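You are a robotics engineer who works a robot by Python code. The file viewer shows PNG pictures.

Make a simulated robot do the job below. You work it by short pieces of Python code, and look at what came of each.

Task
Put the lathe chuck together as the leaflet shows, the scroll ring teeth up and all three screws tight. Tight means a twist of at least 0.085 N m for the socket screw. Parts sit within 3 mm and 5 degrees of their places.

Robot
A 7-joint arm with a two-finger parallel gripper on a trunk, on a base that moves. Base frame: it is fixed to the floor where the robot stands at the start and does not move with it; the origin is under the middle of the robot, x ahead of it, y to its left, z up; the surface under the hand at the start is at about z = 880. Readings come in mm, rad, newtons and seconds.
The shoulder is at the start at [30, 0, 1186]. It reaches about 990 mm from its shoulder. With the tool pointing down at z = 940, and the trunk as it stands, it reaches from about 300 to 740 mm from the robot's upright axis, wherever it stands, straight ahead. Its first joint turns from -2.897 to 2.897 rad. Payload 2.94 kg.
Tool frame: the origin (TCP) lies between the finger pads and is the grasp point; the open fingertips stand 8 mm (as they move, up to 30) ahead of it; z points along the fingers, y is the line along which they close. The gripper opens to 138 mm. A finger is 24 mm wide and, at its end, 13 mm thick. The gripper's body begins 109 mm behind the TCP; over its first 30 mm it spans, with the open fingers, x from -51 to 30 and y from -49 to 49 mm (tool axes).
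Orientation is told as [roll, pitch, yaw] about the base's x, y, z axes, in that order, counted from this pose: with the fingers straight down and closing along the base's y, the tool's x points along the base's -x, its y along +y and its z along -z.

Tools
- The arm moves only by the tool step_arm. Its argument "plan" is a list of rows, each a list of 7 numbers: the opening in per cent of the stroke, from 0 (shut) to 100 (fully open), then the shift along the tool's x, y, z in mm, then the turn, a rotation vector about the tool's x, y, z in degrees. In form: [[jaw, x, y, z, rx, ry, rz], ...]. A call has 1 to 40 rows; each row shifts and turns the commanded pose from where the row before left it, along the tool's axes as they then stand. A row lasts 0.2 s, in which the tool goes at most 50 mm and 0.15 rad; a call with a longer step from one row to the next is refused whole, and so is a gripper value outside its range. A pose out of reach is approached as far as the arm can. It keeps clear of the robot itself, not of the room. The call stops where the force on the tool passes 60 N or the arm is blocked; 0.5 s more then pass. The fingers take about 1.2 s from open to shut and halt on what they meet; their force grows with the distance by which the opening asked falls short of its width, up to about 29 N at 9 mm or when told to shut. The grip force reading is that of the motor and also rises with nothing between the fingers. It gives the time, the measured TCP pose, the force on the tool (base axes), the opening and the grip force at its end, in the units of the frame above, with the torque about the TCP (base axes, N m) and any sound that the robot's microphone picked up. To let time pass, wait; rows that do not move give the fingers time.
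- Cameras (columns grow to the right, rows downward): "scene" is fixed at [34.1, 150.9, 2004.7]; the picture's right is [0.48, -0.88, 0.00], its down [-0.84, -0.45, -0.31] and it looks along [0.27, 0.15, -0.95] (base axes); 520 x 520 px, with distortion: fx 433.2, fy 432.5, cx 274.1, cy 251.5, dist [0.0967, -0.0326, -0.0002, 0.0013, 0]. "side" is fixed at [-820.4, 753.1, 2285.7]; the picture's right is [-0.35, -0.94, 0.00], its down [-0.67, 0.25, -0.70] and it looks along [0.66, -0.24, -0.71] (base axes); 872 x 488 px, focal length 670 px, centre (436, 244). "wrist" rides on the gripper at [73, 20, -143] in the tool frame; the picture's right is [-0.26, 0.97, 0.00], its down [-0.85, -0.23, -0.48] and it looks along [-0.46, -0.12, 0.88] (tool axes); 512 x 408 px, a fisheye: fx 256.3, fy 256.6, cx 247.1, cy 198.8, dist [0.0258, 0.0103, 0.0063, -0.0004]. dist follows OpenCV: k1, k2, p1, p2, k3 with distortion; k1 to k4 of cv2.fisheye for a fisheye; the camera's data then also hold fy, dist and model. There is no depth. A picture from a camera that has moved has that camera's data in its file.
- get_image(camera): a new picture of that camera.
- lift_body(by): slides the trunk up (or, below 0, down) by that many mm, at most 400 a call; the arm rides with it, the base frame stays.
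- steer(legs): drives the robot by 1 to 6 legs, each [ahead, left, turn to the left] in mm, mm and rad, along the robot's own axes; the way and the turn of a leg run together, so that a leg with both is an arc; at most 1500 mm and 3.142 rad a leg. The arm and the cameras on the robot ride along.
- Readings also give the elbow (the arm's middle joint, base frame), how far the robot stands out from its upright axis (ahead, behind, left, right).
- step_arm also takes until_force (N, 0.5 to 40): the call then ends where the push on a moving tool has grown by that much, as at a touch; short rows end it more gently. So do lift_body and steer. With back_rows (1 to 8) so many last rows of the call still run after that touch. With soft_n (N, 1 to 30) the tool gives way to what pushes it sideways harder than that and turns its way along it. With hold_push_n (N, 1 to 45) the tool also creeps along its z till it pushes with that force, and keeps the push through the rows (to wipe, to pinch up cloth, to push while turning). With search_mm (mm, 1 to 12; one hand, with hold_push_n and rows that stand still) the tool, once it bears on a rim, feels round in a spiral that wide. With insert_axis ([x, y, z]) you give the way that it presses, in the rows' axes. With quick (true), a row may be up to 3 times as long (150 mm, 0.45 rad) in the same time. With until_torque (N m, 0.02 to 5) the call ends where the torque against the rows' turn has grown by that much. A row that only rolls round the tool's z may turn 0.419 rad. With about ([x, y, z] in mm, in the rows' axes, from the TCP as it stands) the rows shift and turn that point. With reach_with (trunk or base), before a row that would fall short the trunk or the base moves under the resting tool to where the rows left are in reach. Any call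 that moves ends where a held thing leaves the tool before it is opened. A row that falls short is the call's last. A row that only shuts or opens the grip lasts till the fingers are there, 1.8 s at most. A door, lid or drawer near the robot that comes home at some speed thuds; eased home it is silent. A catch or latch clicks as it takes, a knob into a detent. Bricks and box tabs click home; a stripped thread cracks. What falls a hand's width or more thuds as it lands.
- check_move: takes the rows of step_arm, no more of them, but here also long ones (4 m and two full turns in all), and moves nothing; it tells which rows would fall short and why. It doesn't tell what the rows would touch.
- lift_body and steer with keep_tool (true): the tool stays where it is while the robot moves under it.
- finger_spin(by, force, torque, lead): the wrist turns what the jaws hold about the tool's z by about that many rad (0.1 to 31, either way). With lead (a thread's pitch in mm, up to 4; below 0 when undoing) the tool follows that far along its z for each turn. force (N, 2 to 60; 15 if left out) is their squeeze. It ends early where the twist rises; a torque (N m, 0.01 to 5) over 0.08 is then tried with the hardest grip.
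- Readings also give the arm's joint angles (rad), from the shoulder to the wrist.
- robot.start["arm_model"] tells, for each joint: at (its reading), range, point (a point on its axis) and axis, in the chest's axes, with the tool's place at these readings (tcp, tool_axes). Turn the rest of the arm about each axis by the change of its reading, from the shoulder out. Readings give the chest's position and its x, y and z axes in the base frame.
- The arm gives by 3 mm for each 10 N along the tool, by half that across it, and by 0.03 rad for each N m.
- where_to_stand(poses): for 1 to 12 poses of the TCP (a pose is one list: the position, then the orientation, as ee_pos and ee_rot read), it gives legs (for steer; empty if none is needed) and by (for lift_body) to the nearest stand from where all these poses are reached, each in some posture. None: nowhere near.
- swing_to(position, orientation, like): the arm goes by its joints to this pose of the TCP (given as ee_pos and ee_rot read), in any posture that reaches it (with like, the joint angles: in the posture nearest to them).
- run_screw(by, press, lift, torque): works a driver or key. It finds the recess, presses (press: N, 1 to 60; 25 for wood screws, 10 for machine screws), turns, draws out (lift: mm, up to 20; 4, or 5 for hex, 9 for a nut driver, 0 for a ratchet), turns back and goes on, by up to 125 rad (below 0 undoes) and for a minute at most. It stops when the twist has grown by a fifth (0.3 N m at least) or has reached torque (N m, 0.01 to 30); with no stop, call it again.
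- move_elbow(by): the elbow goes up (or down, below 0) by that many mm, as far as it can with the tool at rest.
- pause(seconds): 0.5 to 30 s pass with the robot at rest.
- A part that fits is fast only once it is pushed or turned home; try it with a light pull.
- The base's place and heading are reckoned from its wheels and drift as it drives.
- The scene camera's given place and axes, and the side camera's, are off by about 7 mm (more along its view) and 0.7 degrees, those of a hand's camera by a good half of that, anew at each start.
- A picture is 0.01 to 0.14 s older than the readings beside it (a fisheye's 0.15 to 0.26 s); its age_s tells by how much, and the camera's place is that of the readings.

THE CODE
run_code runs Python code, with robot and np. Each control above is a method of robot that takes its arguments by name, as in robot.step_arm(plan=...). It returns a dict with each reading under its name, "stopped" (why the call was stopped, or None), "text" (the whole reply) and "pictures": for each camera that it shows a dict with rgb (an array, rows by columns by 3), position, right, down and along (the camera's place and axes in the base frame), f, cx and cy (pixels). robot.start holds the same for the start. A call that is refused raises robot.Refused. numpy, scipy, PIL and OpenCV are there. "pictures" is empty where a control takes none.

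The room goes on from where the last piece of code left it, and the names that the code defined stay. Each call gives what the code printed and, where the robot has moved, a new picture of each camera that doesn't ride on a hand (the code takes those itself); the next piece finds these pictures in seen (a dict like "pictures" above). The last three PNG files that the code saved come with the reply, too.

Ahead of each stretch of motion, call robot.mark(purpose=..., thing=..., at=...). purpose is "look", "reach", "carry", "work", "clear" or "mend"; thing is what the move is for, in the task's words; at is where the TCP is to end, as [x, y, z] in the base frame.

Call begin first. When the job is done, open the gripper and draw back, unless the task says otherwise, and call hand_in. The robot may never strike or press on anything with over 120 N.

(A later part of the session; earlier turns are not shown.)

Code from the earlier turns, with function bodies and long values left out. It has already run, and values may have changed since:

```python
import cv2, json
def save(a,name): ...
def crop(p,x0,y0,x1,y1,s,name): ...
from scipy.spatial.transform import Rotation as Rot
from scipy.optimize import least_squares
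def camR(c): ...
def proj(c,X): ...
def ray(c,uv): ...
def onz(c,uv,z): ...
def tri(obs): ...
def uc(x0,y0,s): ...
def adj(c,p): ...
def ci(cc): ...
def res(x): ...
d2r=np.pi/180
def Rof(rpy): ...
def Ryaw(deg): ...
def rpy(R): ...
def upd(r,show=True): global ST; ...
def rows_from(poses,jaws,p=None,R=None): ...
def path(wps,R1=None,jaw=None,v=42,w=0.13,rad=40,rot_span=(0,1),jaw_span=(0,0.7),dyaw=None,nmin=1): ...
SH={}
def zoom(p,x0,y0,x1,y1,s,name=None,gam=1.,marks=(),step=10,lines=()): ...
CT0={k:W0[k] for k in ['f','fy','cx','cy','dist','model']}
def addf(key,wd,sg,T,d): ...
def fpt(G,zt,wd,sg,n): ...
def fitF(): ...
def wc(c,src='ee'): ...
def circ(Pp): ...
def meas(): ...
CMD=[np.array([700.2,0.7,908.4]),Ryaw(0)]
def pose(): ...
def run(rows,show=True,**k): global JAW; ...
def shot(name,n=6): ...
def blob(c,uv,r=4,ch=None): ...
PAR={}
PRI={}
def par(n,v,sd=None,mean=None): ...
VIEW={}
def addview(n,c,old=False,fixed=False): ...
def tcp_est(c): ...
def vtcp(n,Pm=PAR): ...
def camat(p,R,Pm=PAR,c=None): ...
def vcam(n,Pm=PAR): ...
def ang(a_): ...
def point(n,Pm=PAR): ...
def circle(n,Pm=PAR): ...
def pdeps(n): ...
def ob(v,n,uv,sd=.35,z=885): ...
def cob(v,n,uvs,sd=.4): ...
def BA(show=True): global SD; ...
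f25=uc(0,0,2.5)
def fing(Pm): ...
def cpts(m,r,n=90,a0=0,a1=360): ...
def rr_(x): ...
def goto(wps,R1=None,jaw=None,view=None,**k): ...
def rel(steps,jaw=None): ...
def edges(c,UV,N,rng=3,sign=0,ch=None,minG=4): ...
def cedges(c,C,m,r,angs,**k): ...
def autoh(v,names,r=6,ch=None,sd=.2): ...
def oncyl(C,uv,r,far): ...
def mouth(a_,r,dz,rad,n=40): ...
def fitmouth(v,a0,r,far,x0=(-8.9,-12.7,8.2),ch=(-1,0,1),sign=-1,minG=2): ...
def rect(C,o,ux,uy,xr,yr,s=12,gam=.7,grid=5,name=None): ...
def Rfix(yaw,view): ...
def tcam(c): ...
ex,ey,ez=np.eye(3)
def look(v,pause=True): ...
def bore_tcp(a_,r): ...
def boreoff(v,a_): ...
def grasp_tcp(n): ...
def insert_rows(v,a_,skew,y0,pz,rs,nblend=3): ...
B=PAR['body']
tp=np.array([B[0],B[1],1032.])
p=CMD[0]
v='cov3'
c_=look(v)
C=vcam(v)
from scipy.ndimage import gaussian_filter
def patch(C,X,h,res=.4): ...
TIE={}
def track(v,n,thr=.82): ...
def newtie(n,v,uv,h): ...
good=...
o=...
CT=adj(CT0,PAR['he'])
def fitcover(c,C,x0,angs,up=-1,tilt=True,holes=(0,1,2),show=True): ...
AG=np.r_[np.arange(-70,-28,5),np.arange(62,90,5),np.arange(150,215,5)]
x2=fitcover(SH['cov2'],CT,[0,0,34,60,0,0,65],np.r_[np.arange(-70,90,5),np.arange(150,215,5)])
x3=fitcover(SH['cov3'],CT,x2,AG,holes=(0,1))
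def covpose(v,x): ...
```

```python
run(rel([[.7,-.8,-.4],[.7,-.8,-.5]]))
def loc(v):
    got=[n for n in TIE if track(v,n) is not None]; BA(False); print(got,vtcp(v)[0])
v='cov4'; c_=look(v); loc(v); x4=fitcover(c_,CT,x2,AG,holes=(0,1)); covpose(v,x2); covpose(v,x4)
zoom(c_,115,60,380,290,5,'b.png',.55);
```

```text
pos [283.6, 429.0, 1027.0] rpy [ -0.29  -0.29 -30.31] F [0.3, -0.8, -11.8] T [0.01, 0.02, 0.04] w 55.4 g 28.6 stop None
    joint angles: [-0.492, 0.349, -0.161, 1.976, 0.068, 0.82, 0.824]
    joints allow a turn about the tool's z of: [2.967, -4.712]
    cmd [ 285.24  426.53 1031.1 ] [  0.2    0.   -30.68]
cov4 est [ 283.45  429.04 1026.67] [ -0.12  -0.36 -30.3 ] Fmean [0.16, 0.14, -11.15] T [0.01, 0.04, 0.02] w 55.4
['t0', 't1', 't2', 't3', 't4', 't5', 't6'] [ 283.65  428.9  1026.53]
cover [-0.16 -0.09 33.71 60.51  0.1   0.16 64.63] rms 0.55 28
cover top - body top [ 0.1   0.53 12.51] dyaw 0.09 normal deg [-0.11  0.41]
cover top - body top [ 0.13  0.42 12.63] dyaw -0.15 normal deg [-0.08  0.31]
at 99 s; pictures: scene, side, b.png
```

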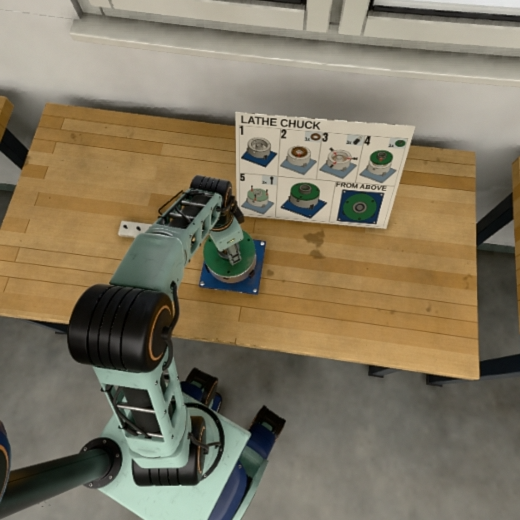

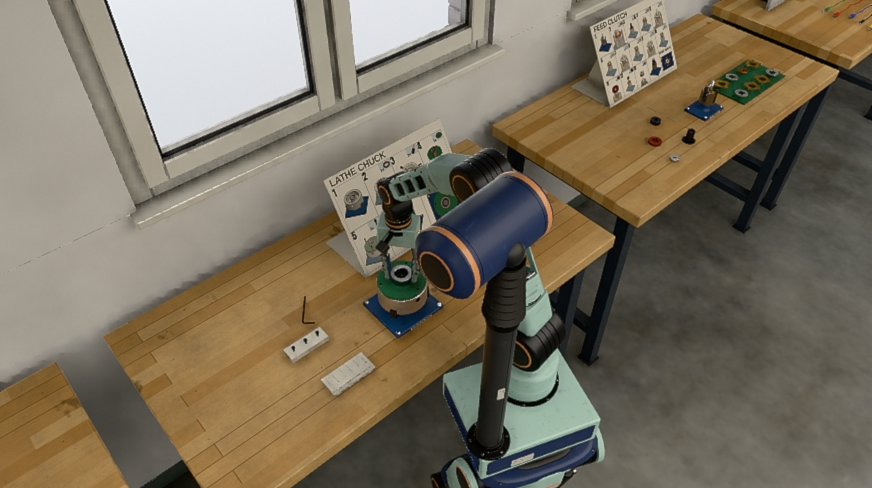

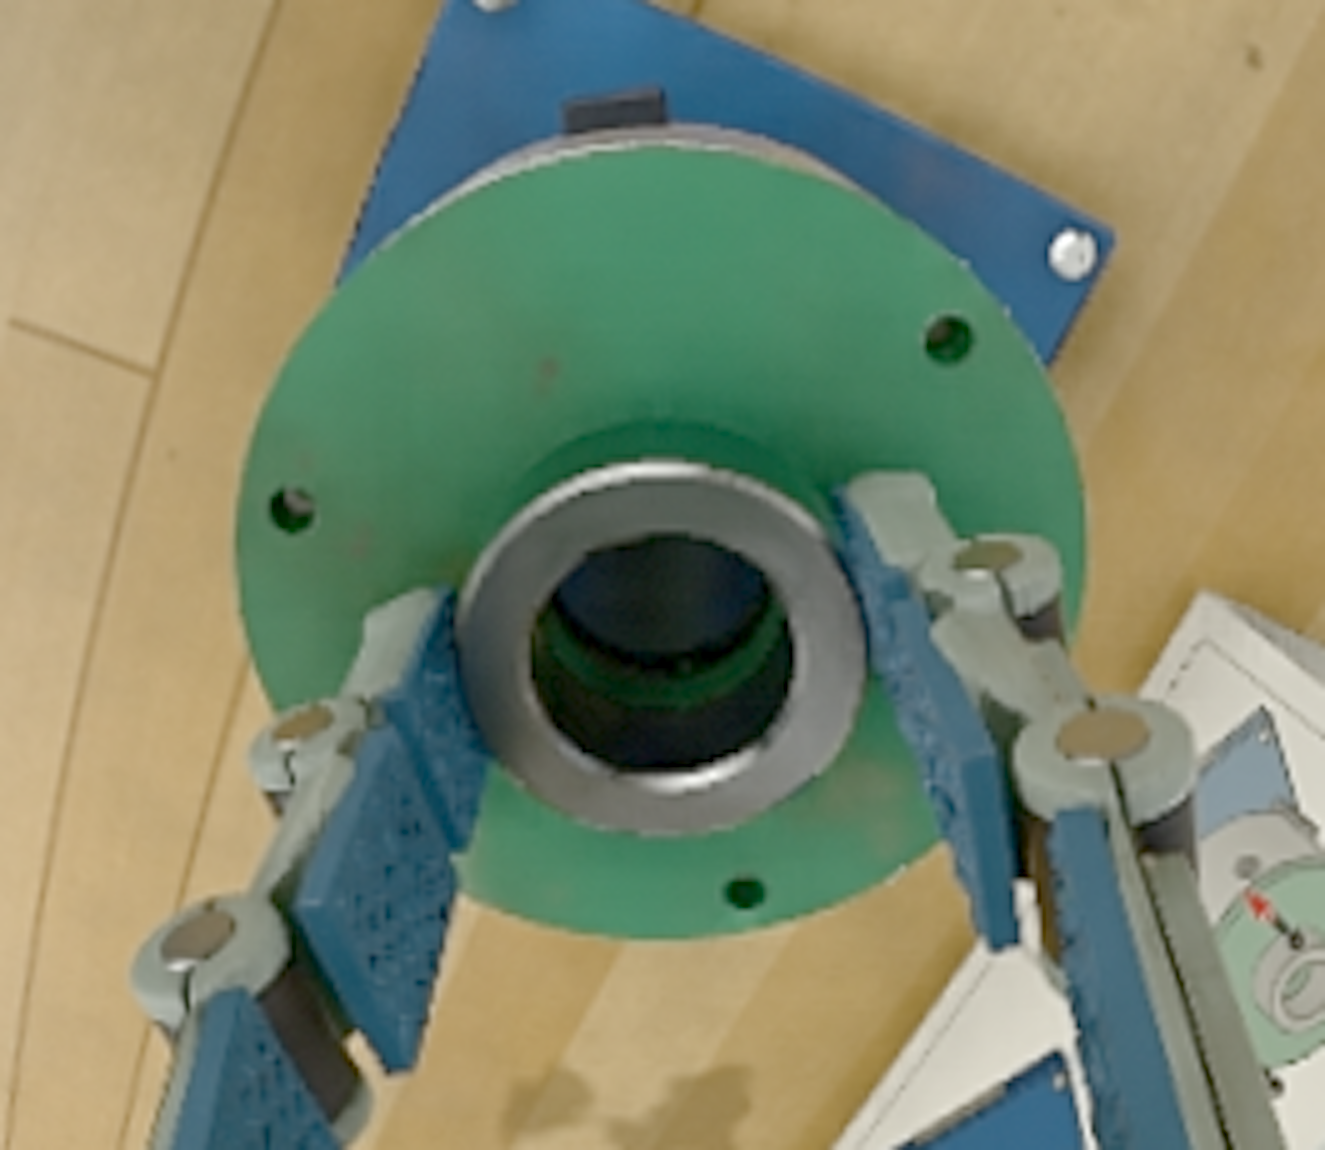

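```python
run(rel([[0,-.3,-.8]]+[[0,0,-1]]*13),until_force=11)
v='cov5'; c_=look(v); loc(v); x5=fitcover(c_,CT,x2,AG); covpose(v,x2); covpose(v,x5)
zoom(c_,115,60,380,290,5,'b.png',.55); C=vcam(v)
save(np.hstack([rect(C,point(n),ex,-ey,(-7,7),(-7,7),30,gam=.4) for n in('hN','hL','hR')]),'a.png')
```

```text
pos [283.7, 427.7, 1023.1] rpy [ -0.06  -0.29 -30.31] F [-1.0, 0.5, -6.7] T [0.12, -0.11, 0.04] w 55.4 g 28.1 stop stopped in row 11: the force on the tool changed by as much as was asked; the commanded pose now lies on the row's line, as far along as the tool got
    joint angles: [-0.489, 0.354, -0.161, 1.981, 0.07, 0.808, 0.819]
    joints allow a turn about the tool's z of: [2.967, -4.712]
    stopped in row 11: the force on the tool changed by as much as was asked; the commanded pose now lies on the row's line, as far along as the tool got
    cmd [ 283.7  427.7 1023.1] [  0.2    0.   -30.68]
cov5 est [ 284.54  427.65 1022.82] [ -0.03  -0.31 -30.34] Fmean [-0.65, -0.25, -8.18] T [0.11, -0.04, 0.04] w 55.4
['t0', 't1', 't2', 't3', 't4', 't5', 't6'] [ 284.14  427.88 1022.79]
cover [-0.14 -0.12 33.79 60.55 -0.13  0.49 64.66] rms 0.47 27
cover top - body top [ 0.57 -0.4   8.76] dyaw 0.12 normal deg [-0.1   0.29]
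cover top - body top [ 0.56 -0.54  8.8 ] dyaw -0.16 normal deg [ 0.1  -0.17]
at 102 s; pictures: scene, side, b.png, a.png
```

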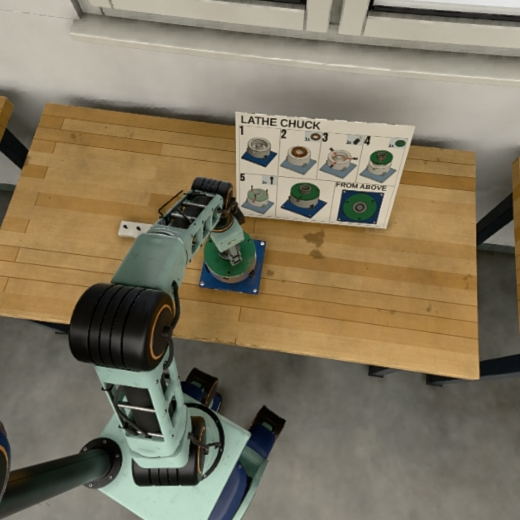

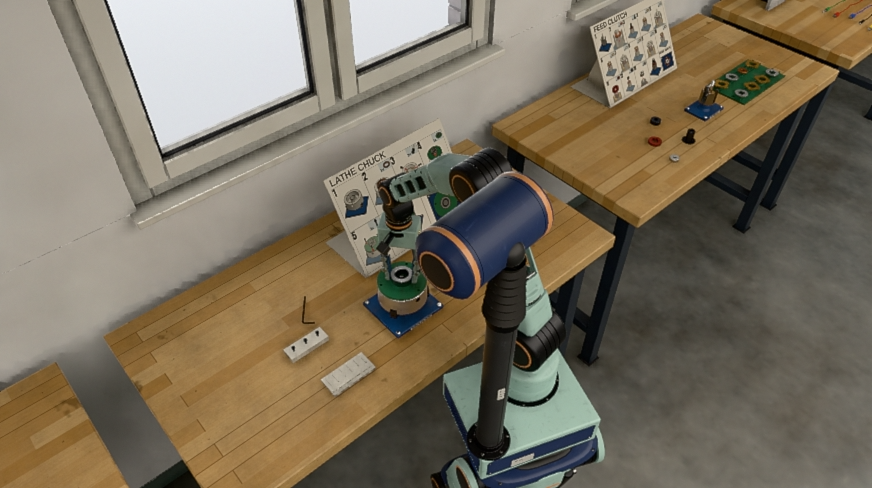

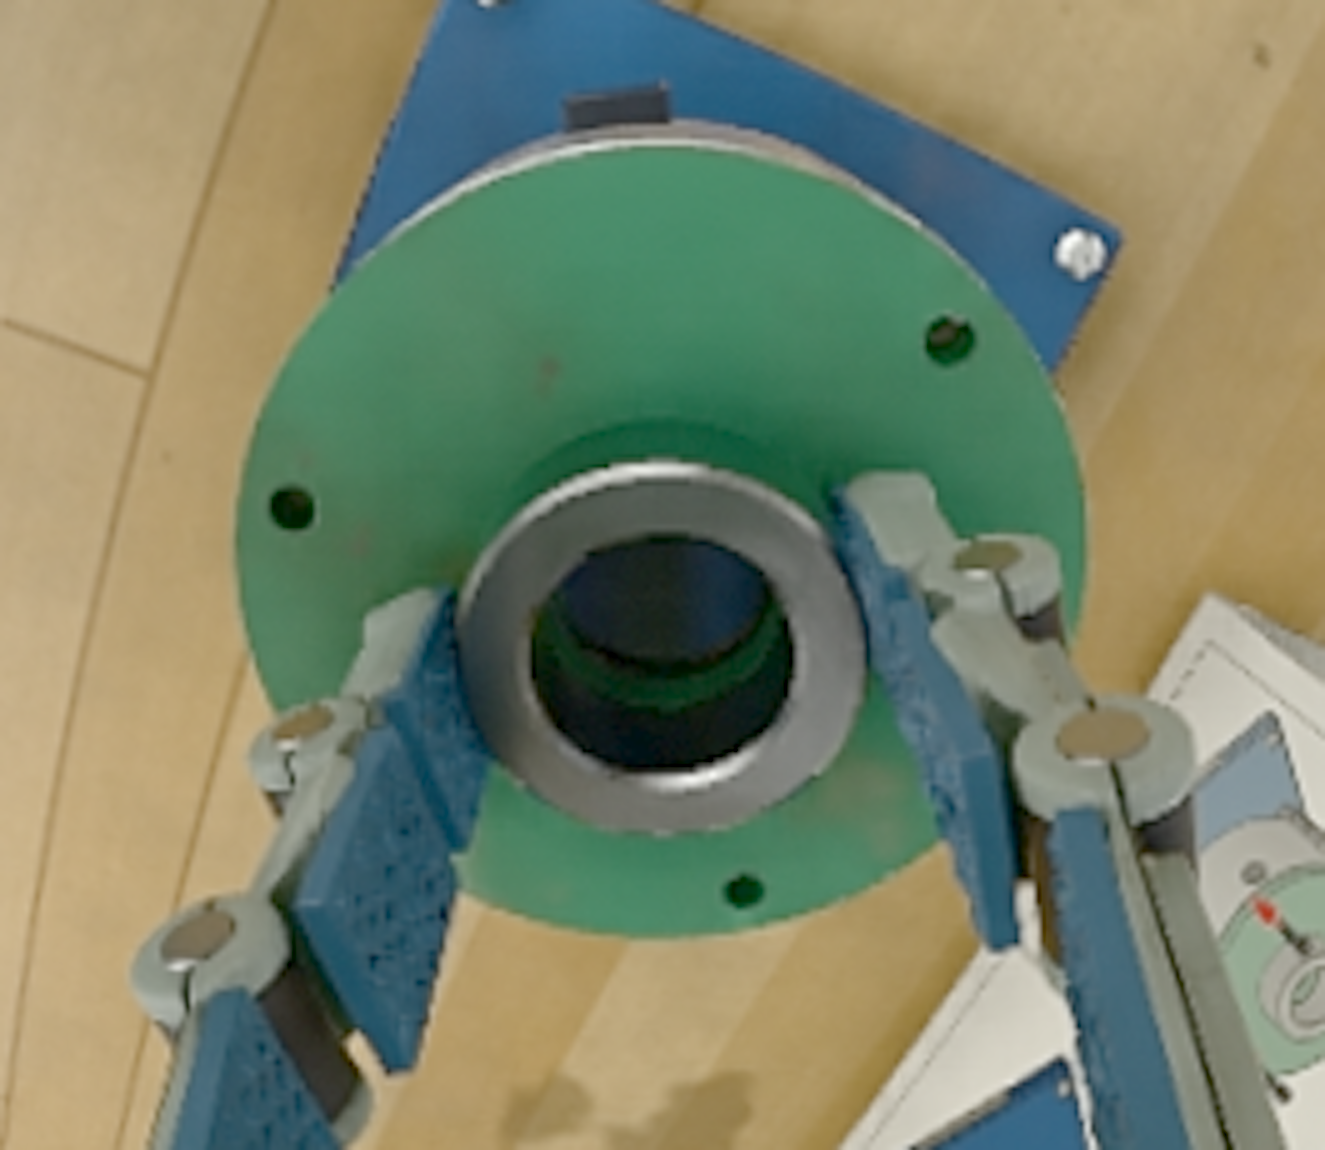

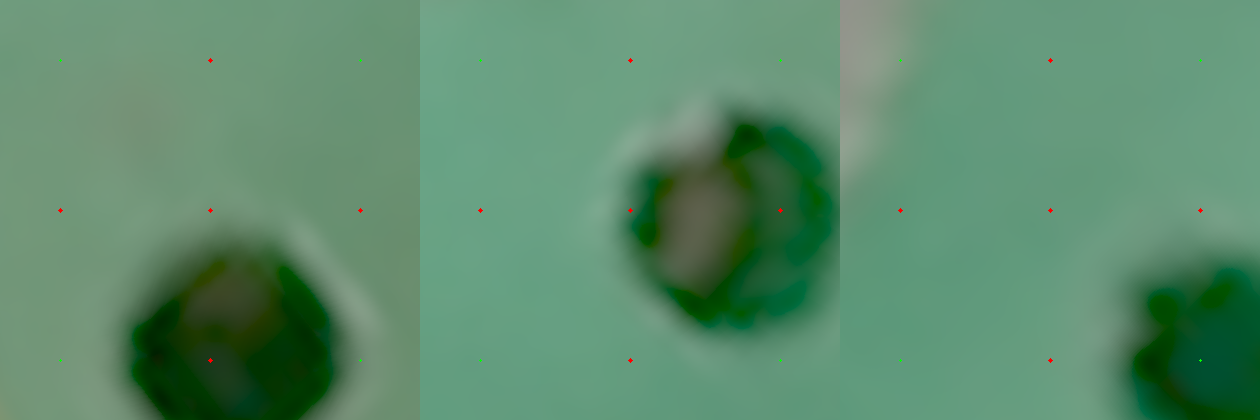

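```python
run(rel([[-.45,.35,0],[0,0,-.5],[0,0,-1]]))
v='cov6'; c_=look(v); loc(v); x6=fitcover(c_,CT,x2,AG); covpose(v,x2); covpose(v,x6)
zoom(c_,115,60,380,290,5,'b.png',.55); C=vcam(v); cv_=PAR['cov']
zoom(SH['pin3d'],65,185,170,285,10,'a.png',.6,lines=[proj(vcam('pin3d'),cpts(cv_[:3]-[0,0,k],65)) for k in(0,8)]);
```

```text
pos [284.0, 427.8, 1023.0] rpy [ -0.06  -0.29 -30.31] F [0.3, 0.8, -5.3] T [-0.17, 0.16, -0.02] w 55.4 g 28.9 stop None
    joint angles: [-0.489, 0.354, -0.161, 1.981, 0.072, 0.806, 0.819]
    joints allow a turn about the tool's z of: [2.967, -4.712]
    cmd [ 283.25  428.05 1021.6 ] [  0.2    0.   -30.68]
cov6 est [ 284.26  427.63 1022.9 ] [ -0.02  -0.42 -30.35] Fmean [0.58, 0.52, -6.41] T [-0.15, 0.16, -0.05] w 55.4
['t0', 't1', 't2', 't3', 't4', 't5', 't6'] [ 283.93  427.79 1022.84]
cover [-0.1  -0.09 33.74 60.59 -0.29  0.61 64.67] rms 0.46 26
cover top - body top [ 0.39 -0.51  8.8 ] dyaw 0.08 normal deg [-0.18  0.34]
cover top - body top [ 0.37 -0.6   8.89] dyaw -0.25 normal deg [ 0.04 -0.33]
at 103 s; pictures: scene, side, b.png, a.png
```

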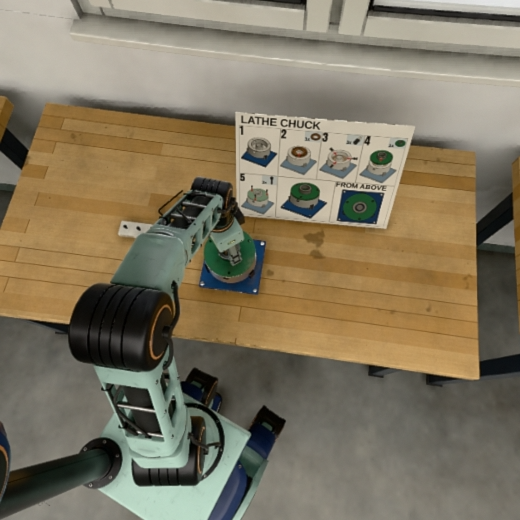

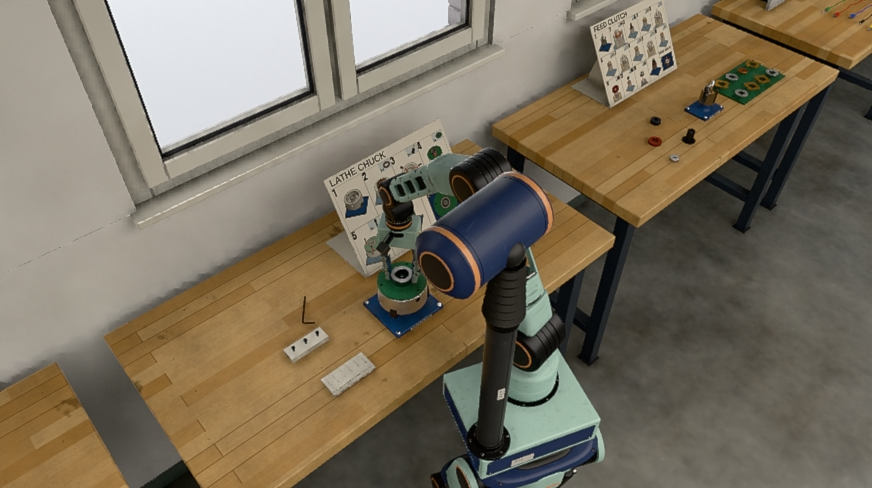

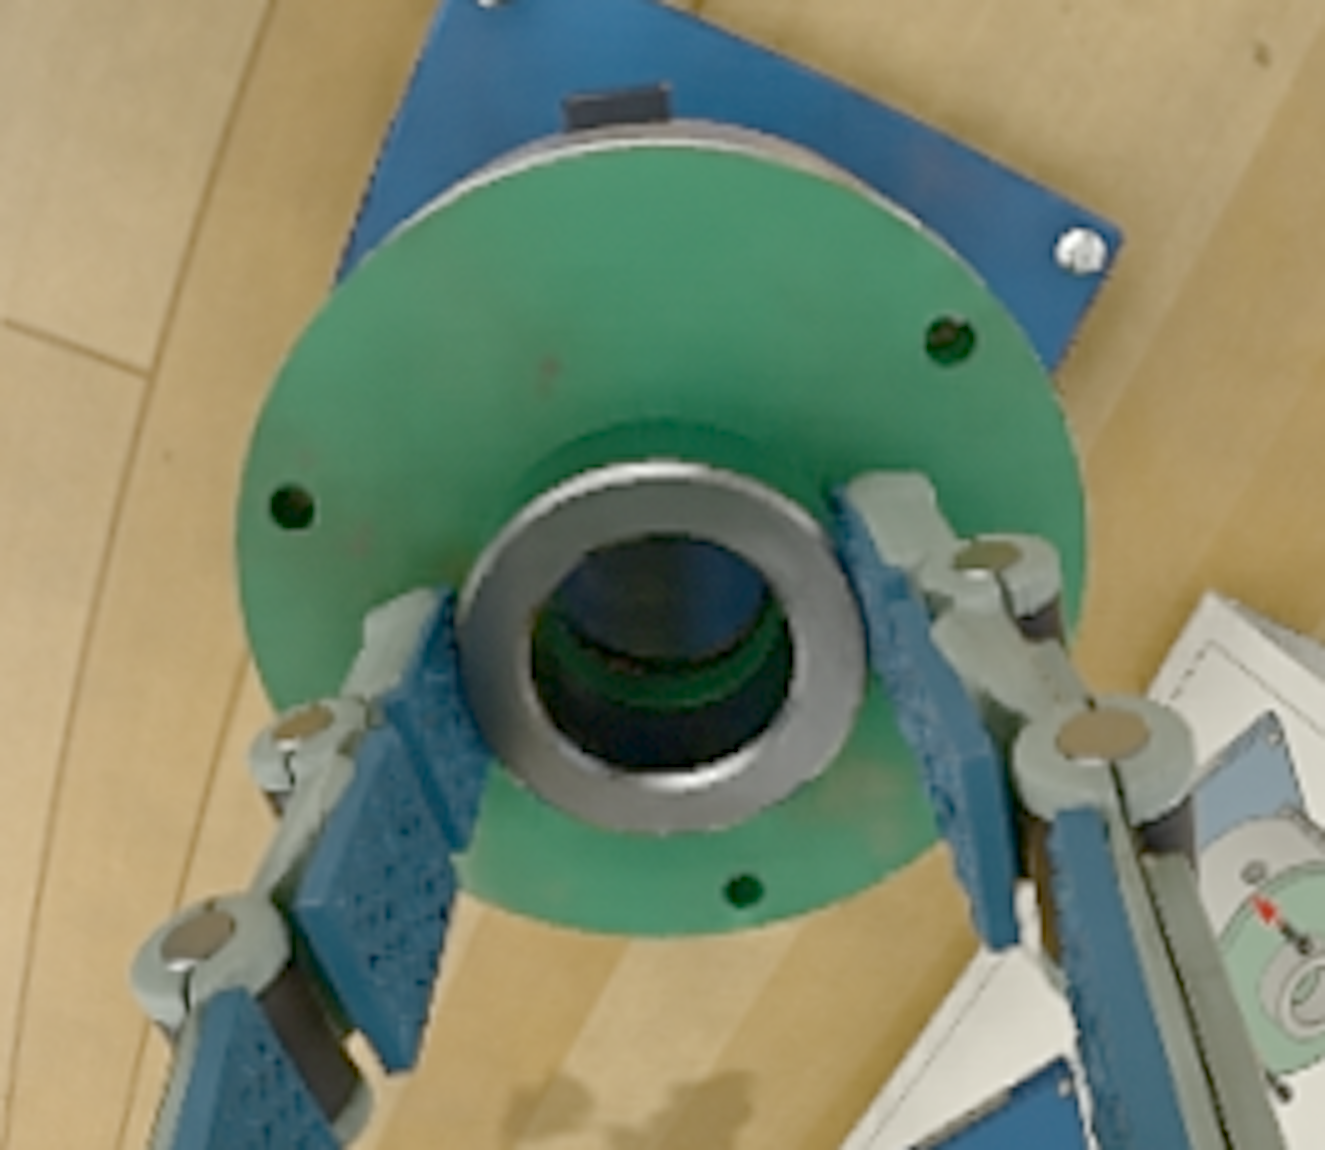

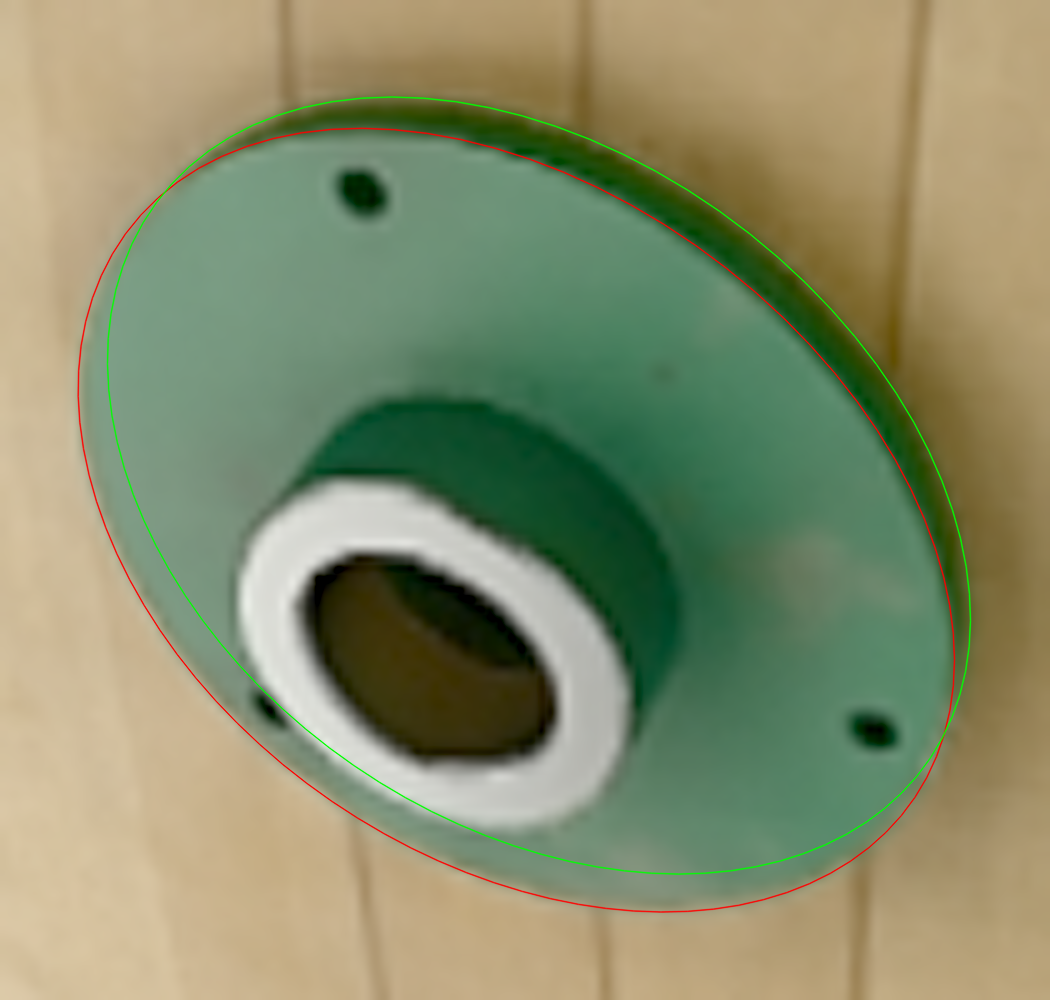

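```python
run(rel([[-.25,.5,0],[-.2,.4,0],[0,0,-1.3],[0,0,-1.3],[0,0,-1.3]]))
v='cov7'; c_=look(v); loc(v); x7=fitcover(c_,CT,x2,AG); covpose(v,x2); covpose(v,x7)
zoom(c_,115,60,380,290,5,'b.png',.55); C=vcam(v)
```

```text
pos [283.5, 427.9, 1023.1] rpy [ -0.11  -0.57 -30.31] F [-0.2, -2.6, 4.5] T [-0.2, 0.16, -0.06] w 55.4 g 28.5 stop None
    joint angles: [-0.492, 0.356, -0.161, 1.981, 0.066, 0.806, 0.826]
    joints allow a turn about the tool's z of: [2.967, -4.712]
    cmd [ 282.8   428.95 1017.7 ] [  0.2    0.   -30.68]
cov7 est [ 283.53  428.   1023.14] [ -0.09  -0.56 -30.35] Fmean [-0.24, -2.38, 3.6] T [-0.33, 0.22, -0.03] w 55.4
['t0', 't1', 't2', 't3', 't4', 't5', 't6'] [ 283.5   427.97 1022.93]
cover [-0.06 -0.06 33.84 60.8  -0.23  0.73 64.66] rms 0.53 27
cover top - body top [ 0.02 -0.42  8.89] dyaw 0.08 normal deg [-0.27  0.48]
cover top - body top [-0.02 -0.46  8.88] dyaw -0.45 normal deg [ 0.09 -0.2 ]
at 105 s; pictures: scene, side, b.png
```

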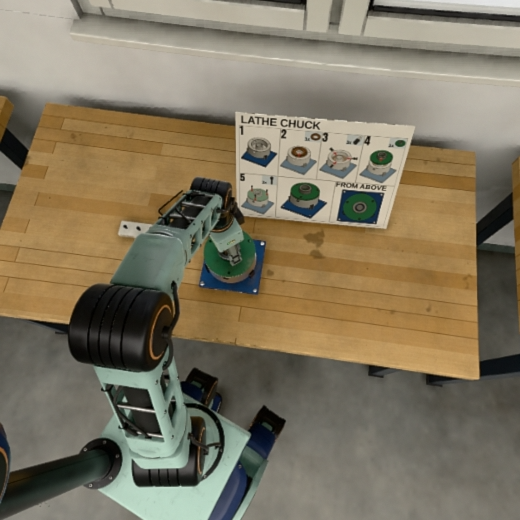

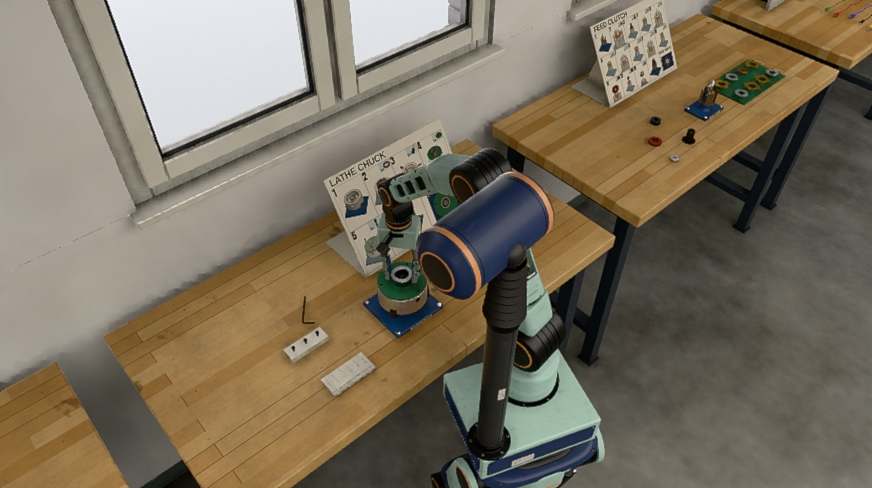

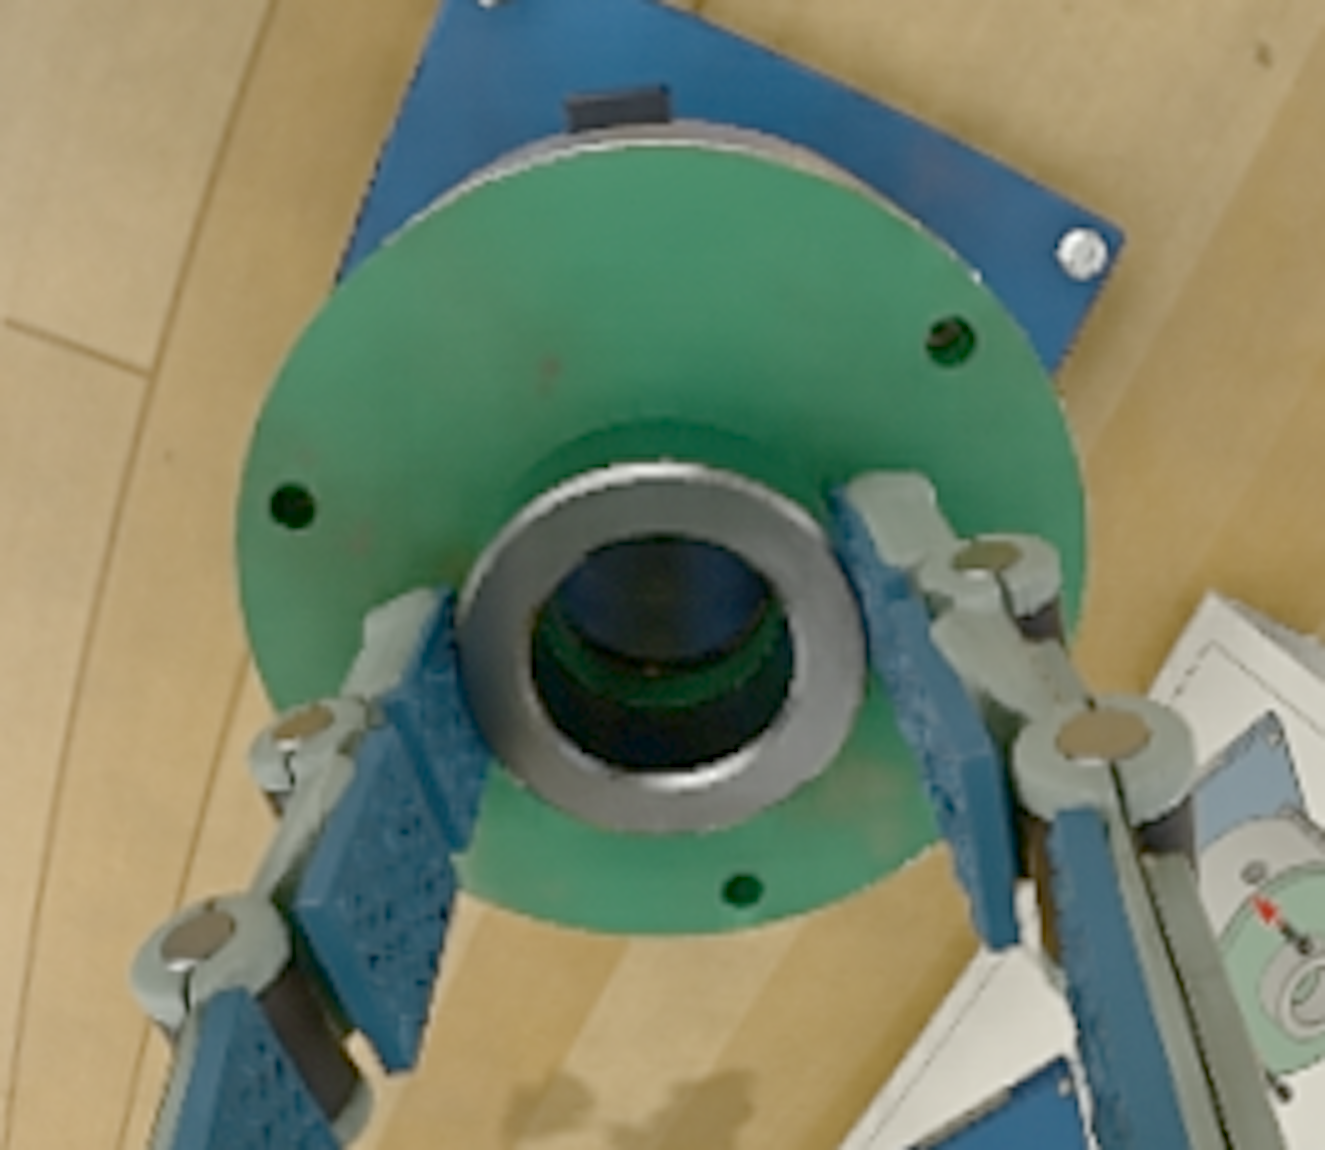

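```python
run([[0,0,0,-1.6,0,0,-.25],[0,0,0,-1.0,0,0,-.25]])
v='cov8'; c_=look(v); loc(v); x8=fitcover(c_,CT,x2,AG); covpose(v,x8);
```

```text
pos [283.4, 428.1, 1023.1] rpy [ -0.17  -0.4  -30.37] F [-0.1, -2.9, -1.8] T [-0.05, -0.1, -0.03] w 55.4 g 28.4 stop None
    joint angles: [-0.494, 0.354, -0.161, 1.981, 0.065, 0.808, 0.826]
    joints allow a turn about the tool's z of: [2.967, -4.712]
    cmd [ 282.8   428.94 1020.3 ] [  0.2   -0.   -30.18]
cov8 est [ 283.7   428.22 1023.15] [ -0.11  -0.46 -30.05] Fmean [-0.02, -1.68, -2.47] T [0.12, -0.15, -0.08] w 55.4
['t0', 't1', 't2', 't3', 't4', 't5', 't6'] [ 283.41  428.19 1022.92]
cover [-0.15 -0.12 33.8  60.89 -0.39  0.7  64.66] rms 0.5 27
cover top - body top [-0.14 -0.31  8.9 ] dyaw -0.41 normal deg [ 0.08 -0.34]
at 106 s; pictures: scene, side
```

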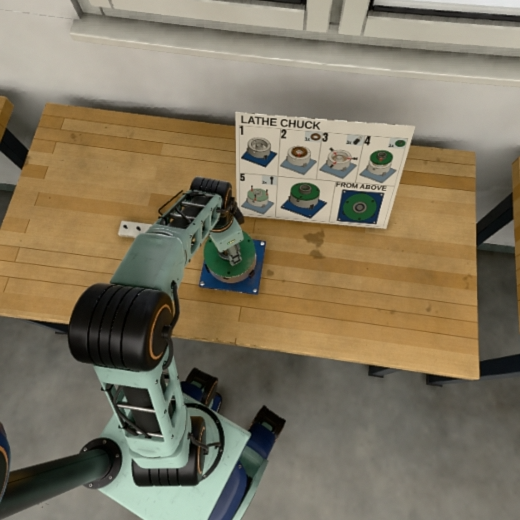

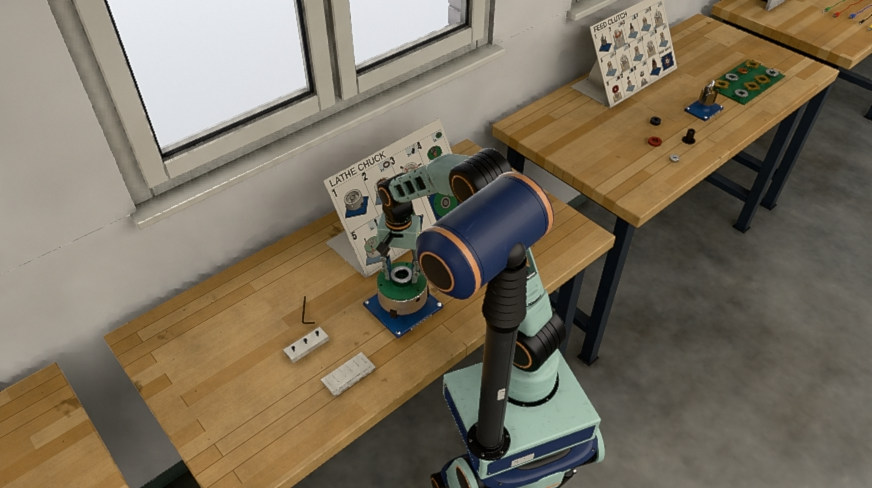

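```python
def holefit(v,X,r=3.3,ch=(0,1,0),C=None):
    C=vcam(v) if C is None else C; X=np.array(X,float)
    for it in range(3):
        E=cedges(VIEW[v][0],C,X,r,np.arange(0,360,10),rng=2.5,ch=ch,sign=1,minG=2); Q=np.array([onz(C,q,X[2]) for q in E])
        s=least_squares(lambda x:np.hypot(Q[:,0]-x[0],Q[:,1]-x[1])-x[2],[X[0],X[1],r],loss='cauchy',f_scale=.12); X[:2]=s.x[:2]; r=s.x[2]
    return X,r
def holereport(v,dz=8.85):
    out=[]
    for n in('hN','hL','hR'):
        X,r=holefit(v,point(n)+[0,0,dz]); out.append(np.r_[(X-point(n))[:2],r])
    out=np.array(out); tg=np.mean([o[:2]@ang(PAR['body'][3]+k+90)[:2] for o,k in zip(out,(0,-120,120))]); print(v,out.round(2).tolist(),'mean',out[:,:2].mean(0),'yaw',round(tg/56/d2r,2),'tool yaw',round(rpy(vtcp(v)[1])[2]/d2r,2))
for v in ['cov5','cov6','cov7','cov8']: holereport(v)
for v,n in [('pin1d','hL'),('pin2d','hN'),('pin3d','hR'),('ring10','hN')]: X,r=holefit(v,point(n),2.8); print(v,X-point(n),r)
```

```text
cov5 [[0.48, -0.47, 3.46], [0.73, -0.44, 3.55], [0.61, -0.74, 3.34]] mean [ 0.6  -0.55] yaw -0.14 tool yaw -30.28
cov6 [[0.21, -0.45, 3.46], [0.65, -0.55, 3.57], [0.35, -0.89, 3.34]] mean [ 0.4  -0.63] yaw -0.26 tool yaw -30.32
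cov7 [[-0.21, -0.2, 3.52], [0.48, -0.46, 3.54], [-0.16, -1.01, 3.46]] mean [ 0.04 -0.55] yaw -0.46 tool yaw -30.32
cov8 [[-0.32, -0.06, 3.46], [0.39, -0.24, 3.55], [-0.31, -0.75, 3.43]] mean [-0.08 -0.35] yaw -0.44 tool yaw -30.19
pin1d [ 0.01 -0.08  0.  ] 2.890449789011596
pin2d [-0.01  0.05  0.  ] 2.854509056345136
pin3d [-0.02 -0.15  0.  ] 2.934637166533941
ring10 [0.02 0.11 0.  ] 2.77486270977861
at 106 s; pictures: none, as the robot has not moved
```

```python
run([[0,0,0,-.3,0,0,-.5]])
v='cov9'; c_=look(v); loc(v); holereport(v)
robot.mark(purpose='clear',thing='cover',at=[284,428,1060])
run([[52,0,0,0,0,0,0]])
v='cov10'; c_=look(v); loc(v); holereport(v); x10=fitcover(c_,CT,x8-[0,0,2.5,0,0,0,0],AG); covpose(v,x10)
zoom(c_,115,60,380,290,5,'b.png',.55)
for n in ['s1','s2','s3','keyL','keyS']: print(n,point(n),SD['p_'+n])
ims=[]
for vv,n in [('pin1b2','s3'),('pin2c','s3'),('pin3b','s1'),('pin1d','s1')]:
    C=vcam(vv); d=point(n)-C['position']; a_=np.arctan2(d[1],d[0])/d2r; ims.append(rect(C,point(n),ang(a_-90),-ez,(-10,10),(-12,28),16,gam=.55))
save(np.hstack(ims),'a.png')
```

```text
pos [284.0, 428.0, 1023.1] rpy [ -0.17  -0.4  -29.79] F [0.4, -0.8, -5.4] T [-0.14, 0.17, -0.02] w 55.4 g 28.2 stop None
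    joint angles: [-0.492, 0.354, -0.159, 1.981, 0.065, 0.808, 0.819]
    joints allow a turn about the tool's z of: [2.967, -4.712]
    cmd [ 282.79  428.94 1020.6 ] [  0.2   -0.   -29.68]
cov9 est [ 282.86  428.57 1023.4 ] [ -0.16  -0.49 -29.48] Fmean [0.58, -1.65, -2.81] T [0.24, -0.28, 0.1] w 54.5
['t0', 't1', 't2', 't3', 't4', 't5', 't6'] [ 283.19  428.49 1023.1 ]
cov9 [[-0.27, -0.15, 3.58], [-0.12, 0.02, 3.5], [-0.08, -0.3, 3.31]] mean [-0.16 -0.14] yaw -0.06 tool yaw -29.56
pos [282.2, 429.6, 1024.5] rpy [ -0.11  -0.4  -29.28] F [-0.8, -0.6, 0.3] T [-0.02, -0.03, 0.0] w 71.9 g 0.1 stop None
    mean force: [-0.17, -0.05, -2.96]
    joint angles: [-0.49, 0.353, -0.157, 1.983, 0.066, 0.808, 0.812]
    joints allow a turn about the tool's z of: [2.967, -4.712]
    cmd [ 282.79  428.94 1020.6 ] [  0.2   -0.   -29.68]
cov10 est [ 281.86  428.79 1023.92] [ -0.16  -0.4  -29.38] Fmean [0.03, 0.35, 0.26] T [0.02, 0.01, 0.01] w 71.9
['t0', 't1', 't2', 't3', 't4', 't5', 't6'] [ 282.44  428.63 1023.47]
cov10 [[-0.79, 0.3, 3.43], [-0.36, 0.55, 3.44], [-0.56, 0.01, 3.39]] mean [-0.57  0.29] yaw -0.19 tool yaw -29.42
cover [-0.28  0.27 33.93 61.41 -0.32  0.61 64.54] rms 0.5 27
cover top - body top [-0.78  0.4   9.3 ] dyaw -0.16 normal deg [ 0.07 -0.23]
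s1 [256.73 668.54 908.91] [0.56 1.03 1.35]
s2 [243.88 702.07 908.96] [0.56 0.83 1.07]
s3 [230.47 735.16 909.77] [0.62 0.92 1.14]
keyL [408.21 669.65 882.53] [0.78 0.72 0.65]
keyS [310.   664.44 882.08] [0.55 0.63 0.62]
at 109 s; pictures: scene, side, b.png, a.png
```

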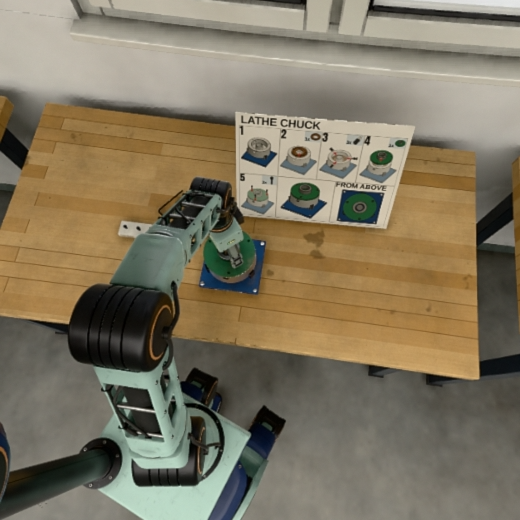

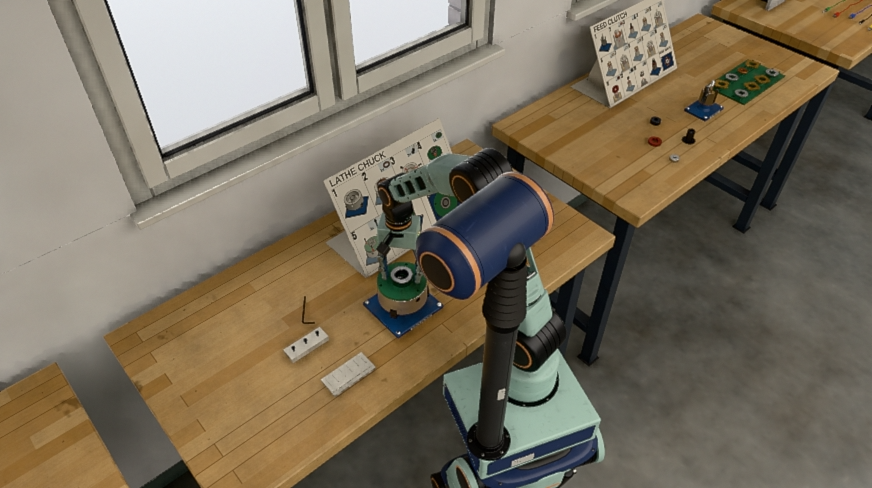

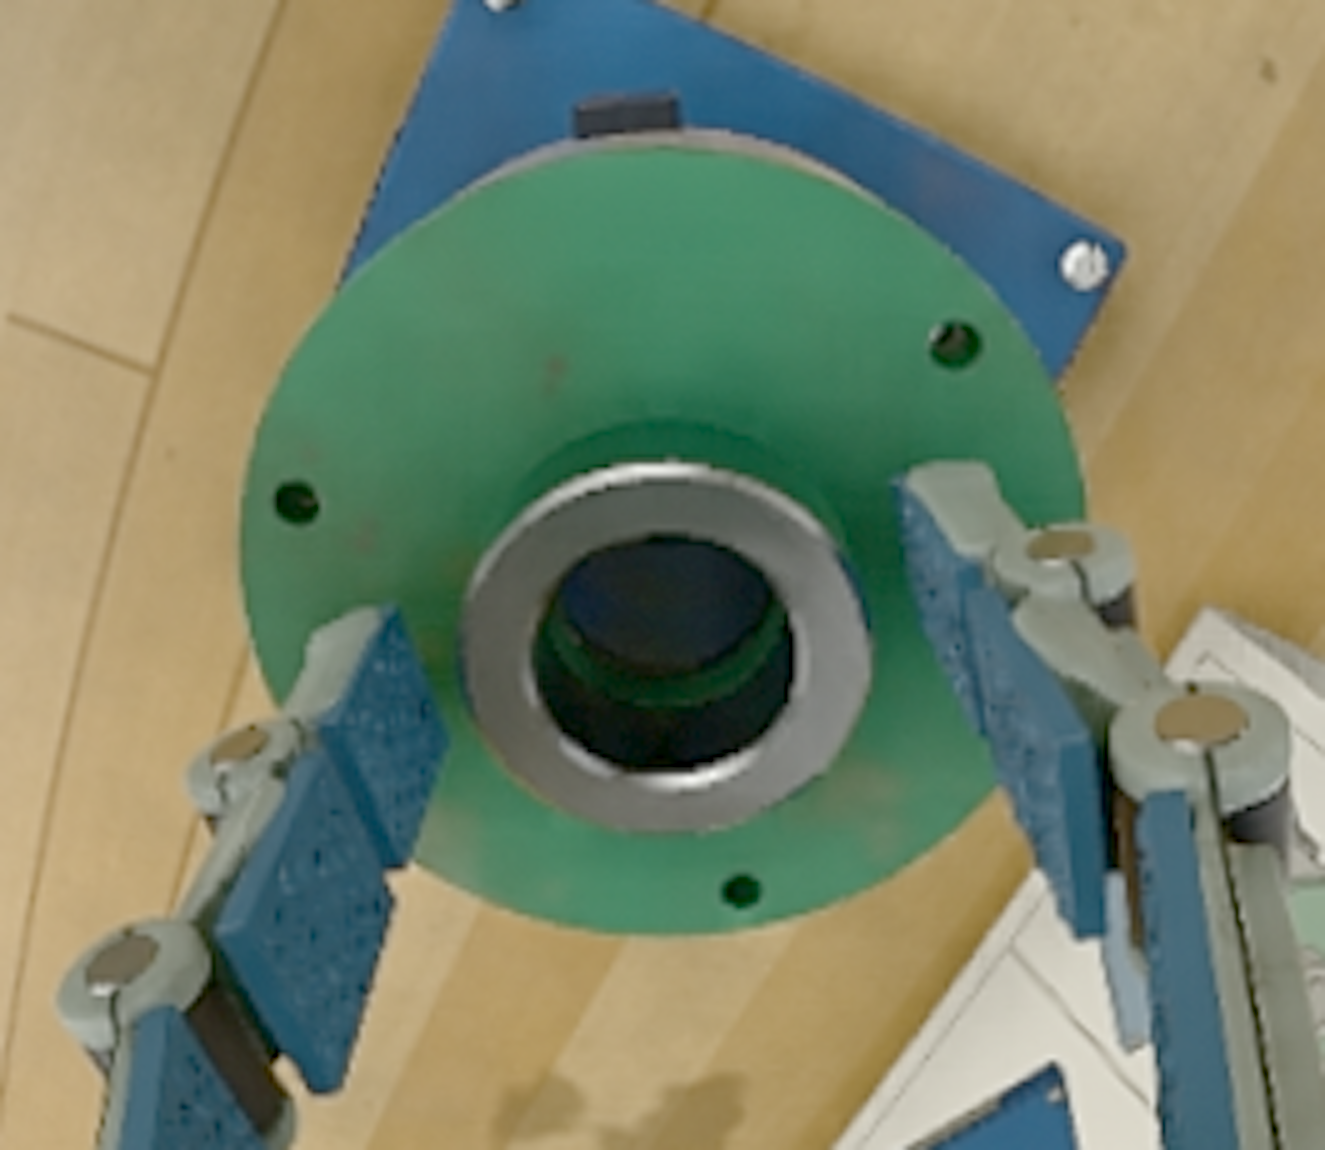

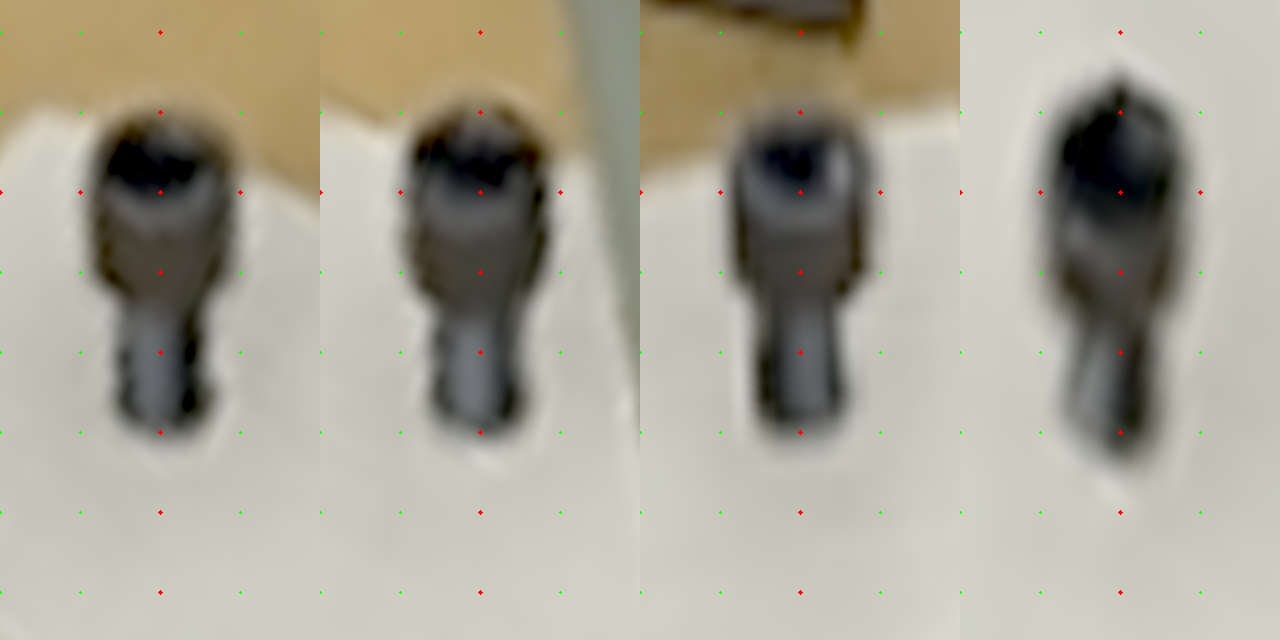

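```python
CMD[0]=vtcp('cov10')[0]; p=CMD[0]; tp=point('s1').copy(); tp[2]=933.5
robot.mark(purpose='reach',thing='first screw',at=list(map(float,tp)))
run(path([p+[0,0,50],tp+[0,0,100],tp+[0,0,7]],Rof(np.array([.25,0,45])*d2r),16,rad=50,rot_span=(.12,.9),jaw_span=(.15,1),v=36,w=.145))
v='s1a'; c_=look(v); loc(v); C=vcam(v)
zoom(c_,0,0,512,408,2.5,'a.png',.8,marks=[proj(C,[point(n) for n in('bNL','rk0','rk1','rk2','rk3','lbl','keyL','keyS')])])
zoom(c_,200,120,380,220,7,'b.png',.6,marks=[proj(C,[point(n) for n in('s1','s2','s3')])]);
```

```text
pos [255.1, 668.3, 934.3] rpy [-0.4   0.11 45.09] F [0.1, 0.8, -0.2] T [-0.02, 0.01, 0.03] w 22.4 g 0.0 stop None
    joint angles: [-0.679, 0.754, 0.171, 1.595, -0.171, 0.81, 0.136]
    joints allow a turn about the tool's z of: [3.665, -3.665]
    cmd [256.73 668.54 940.5 ] [ 0.25  0.   45.  ]
s1a est [255.67 668.74 934.7 ] [-0.32  0.1  45.1 ] Fmean [-0.32, -0.15, -0.17] T [0.02, 0.01, 0.01] w 22.4
['t0', 't1', 't5'] [255.79 668.38 934.96]
at 113 s; pictures: scene, side, a.png, b.png
```

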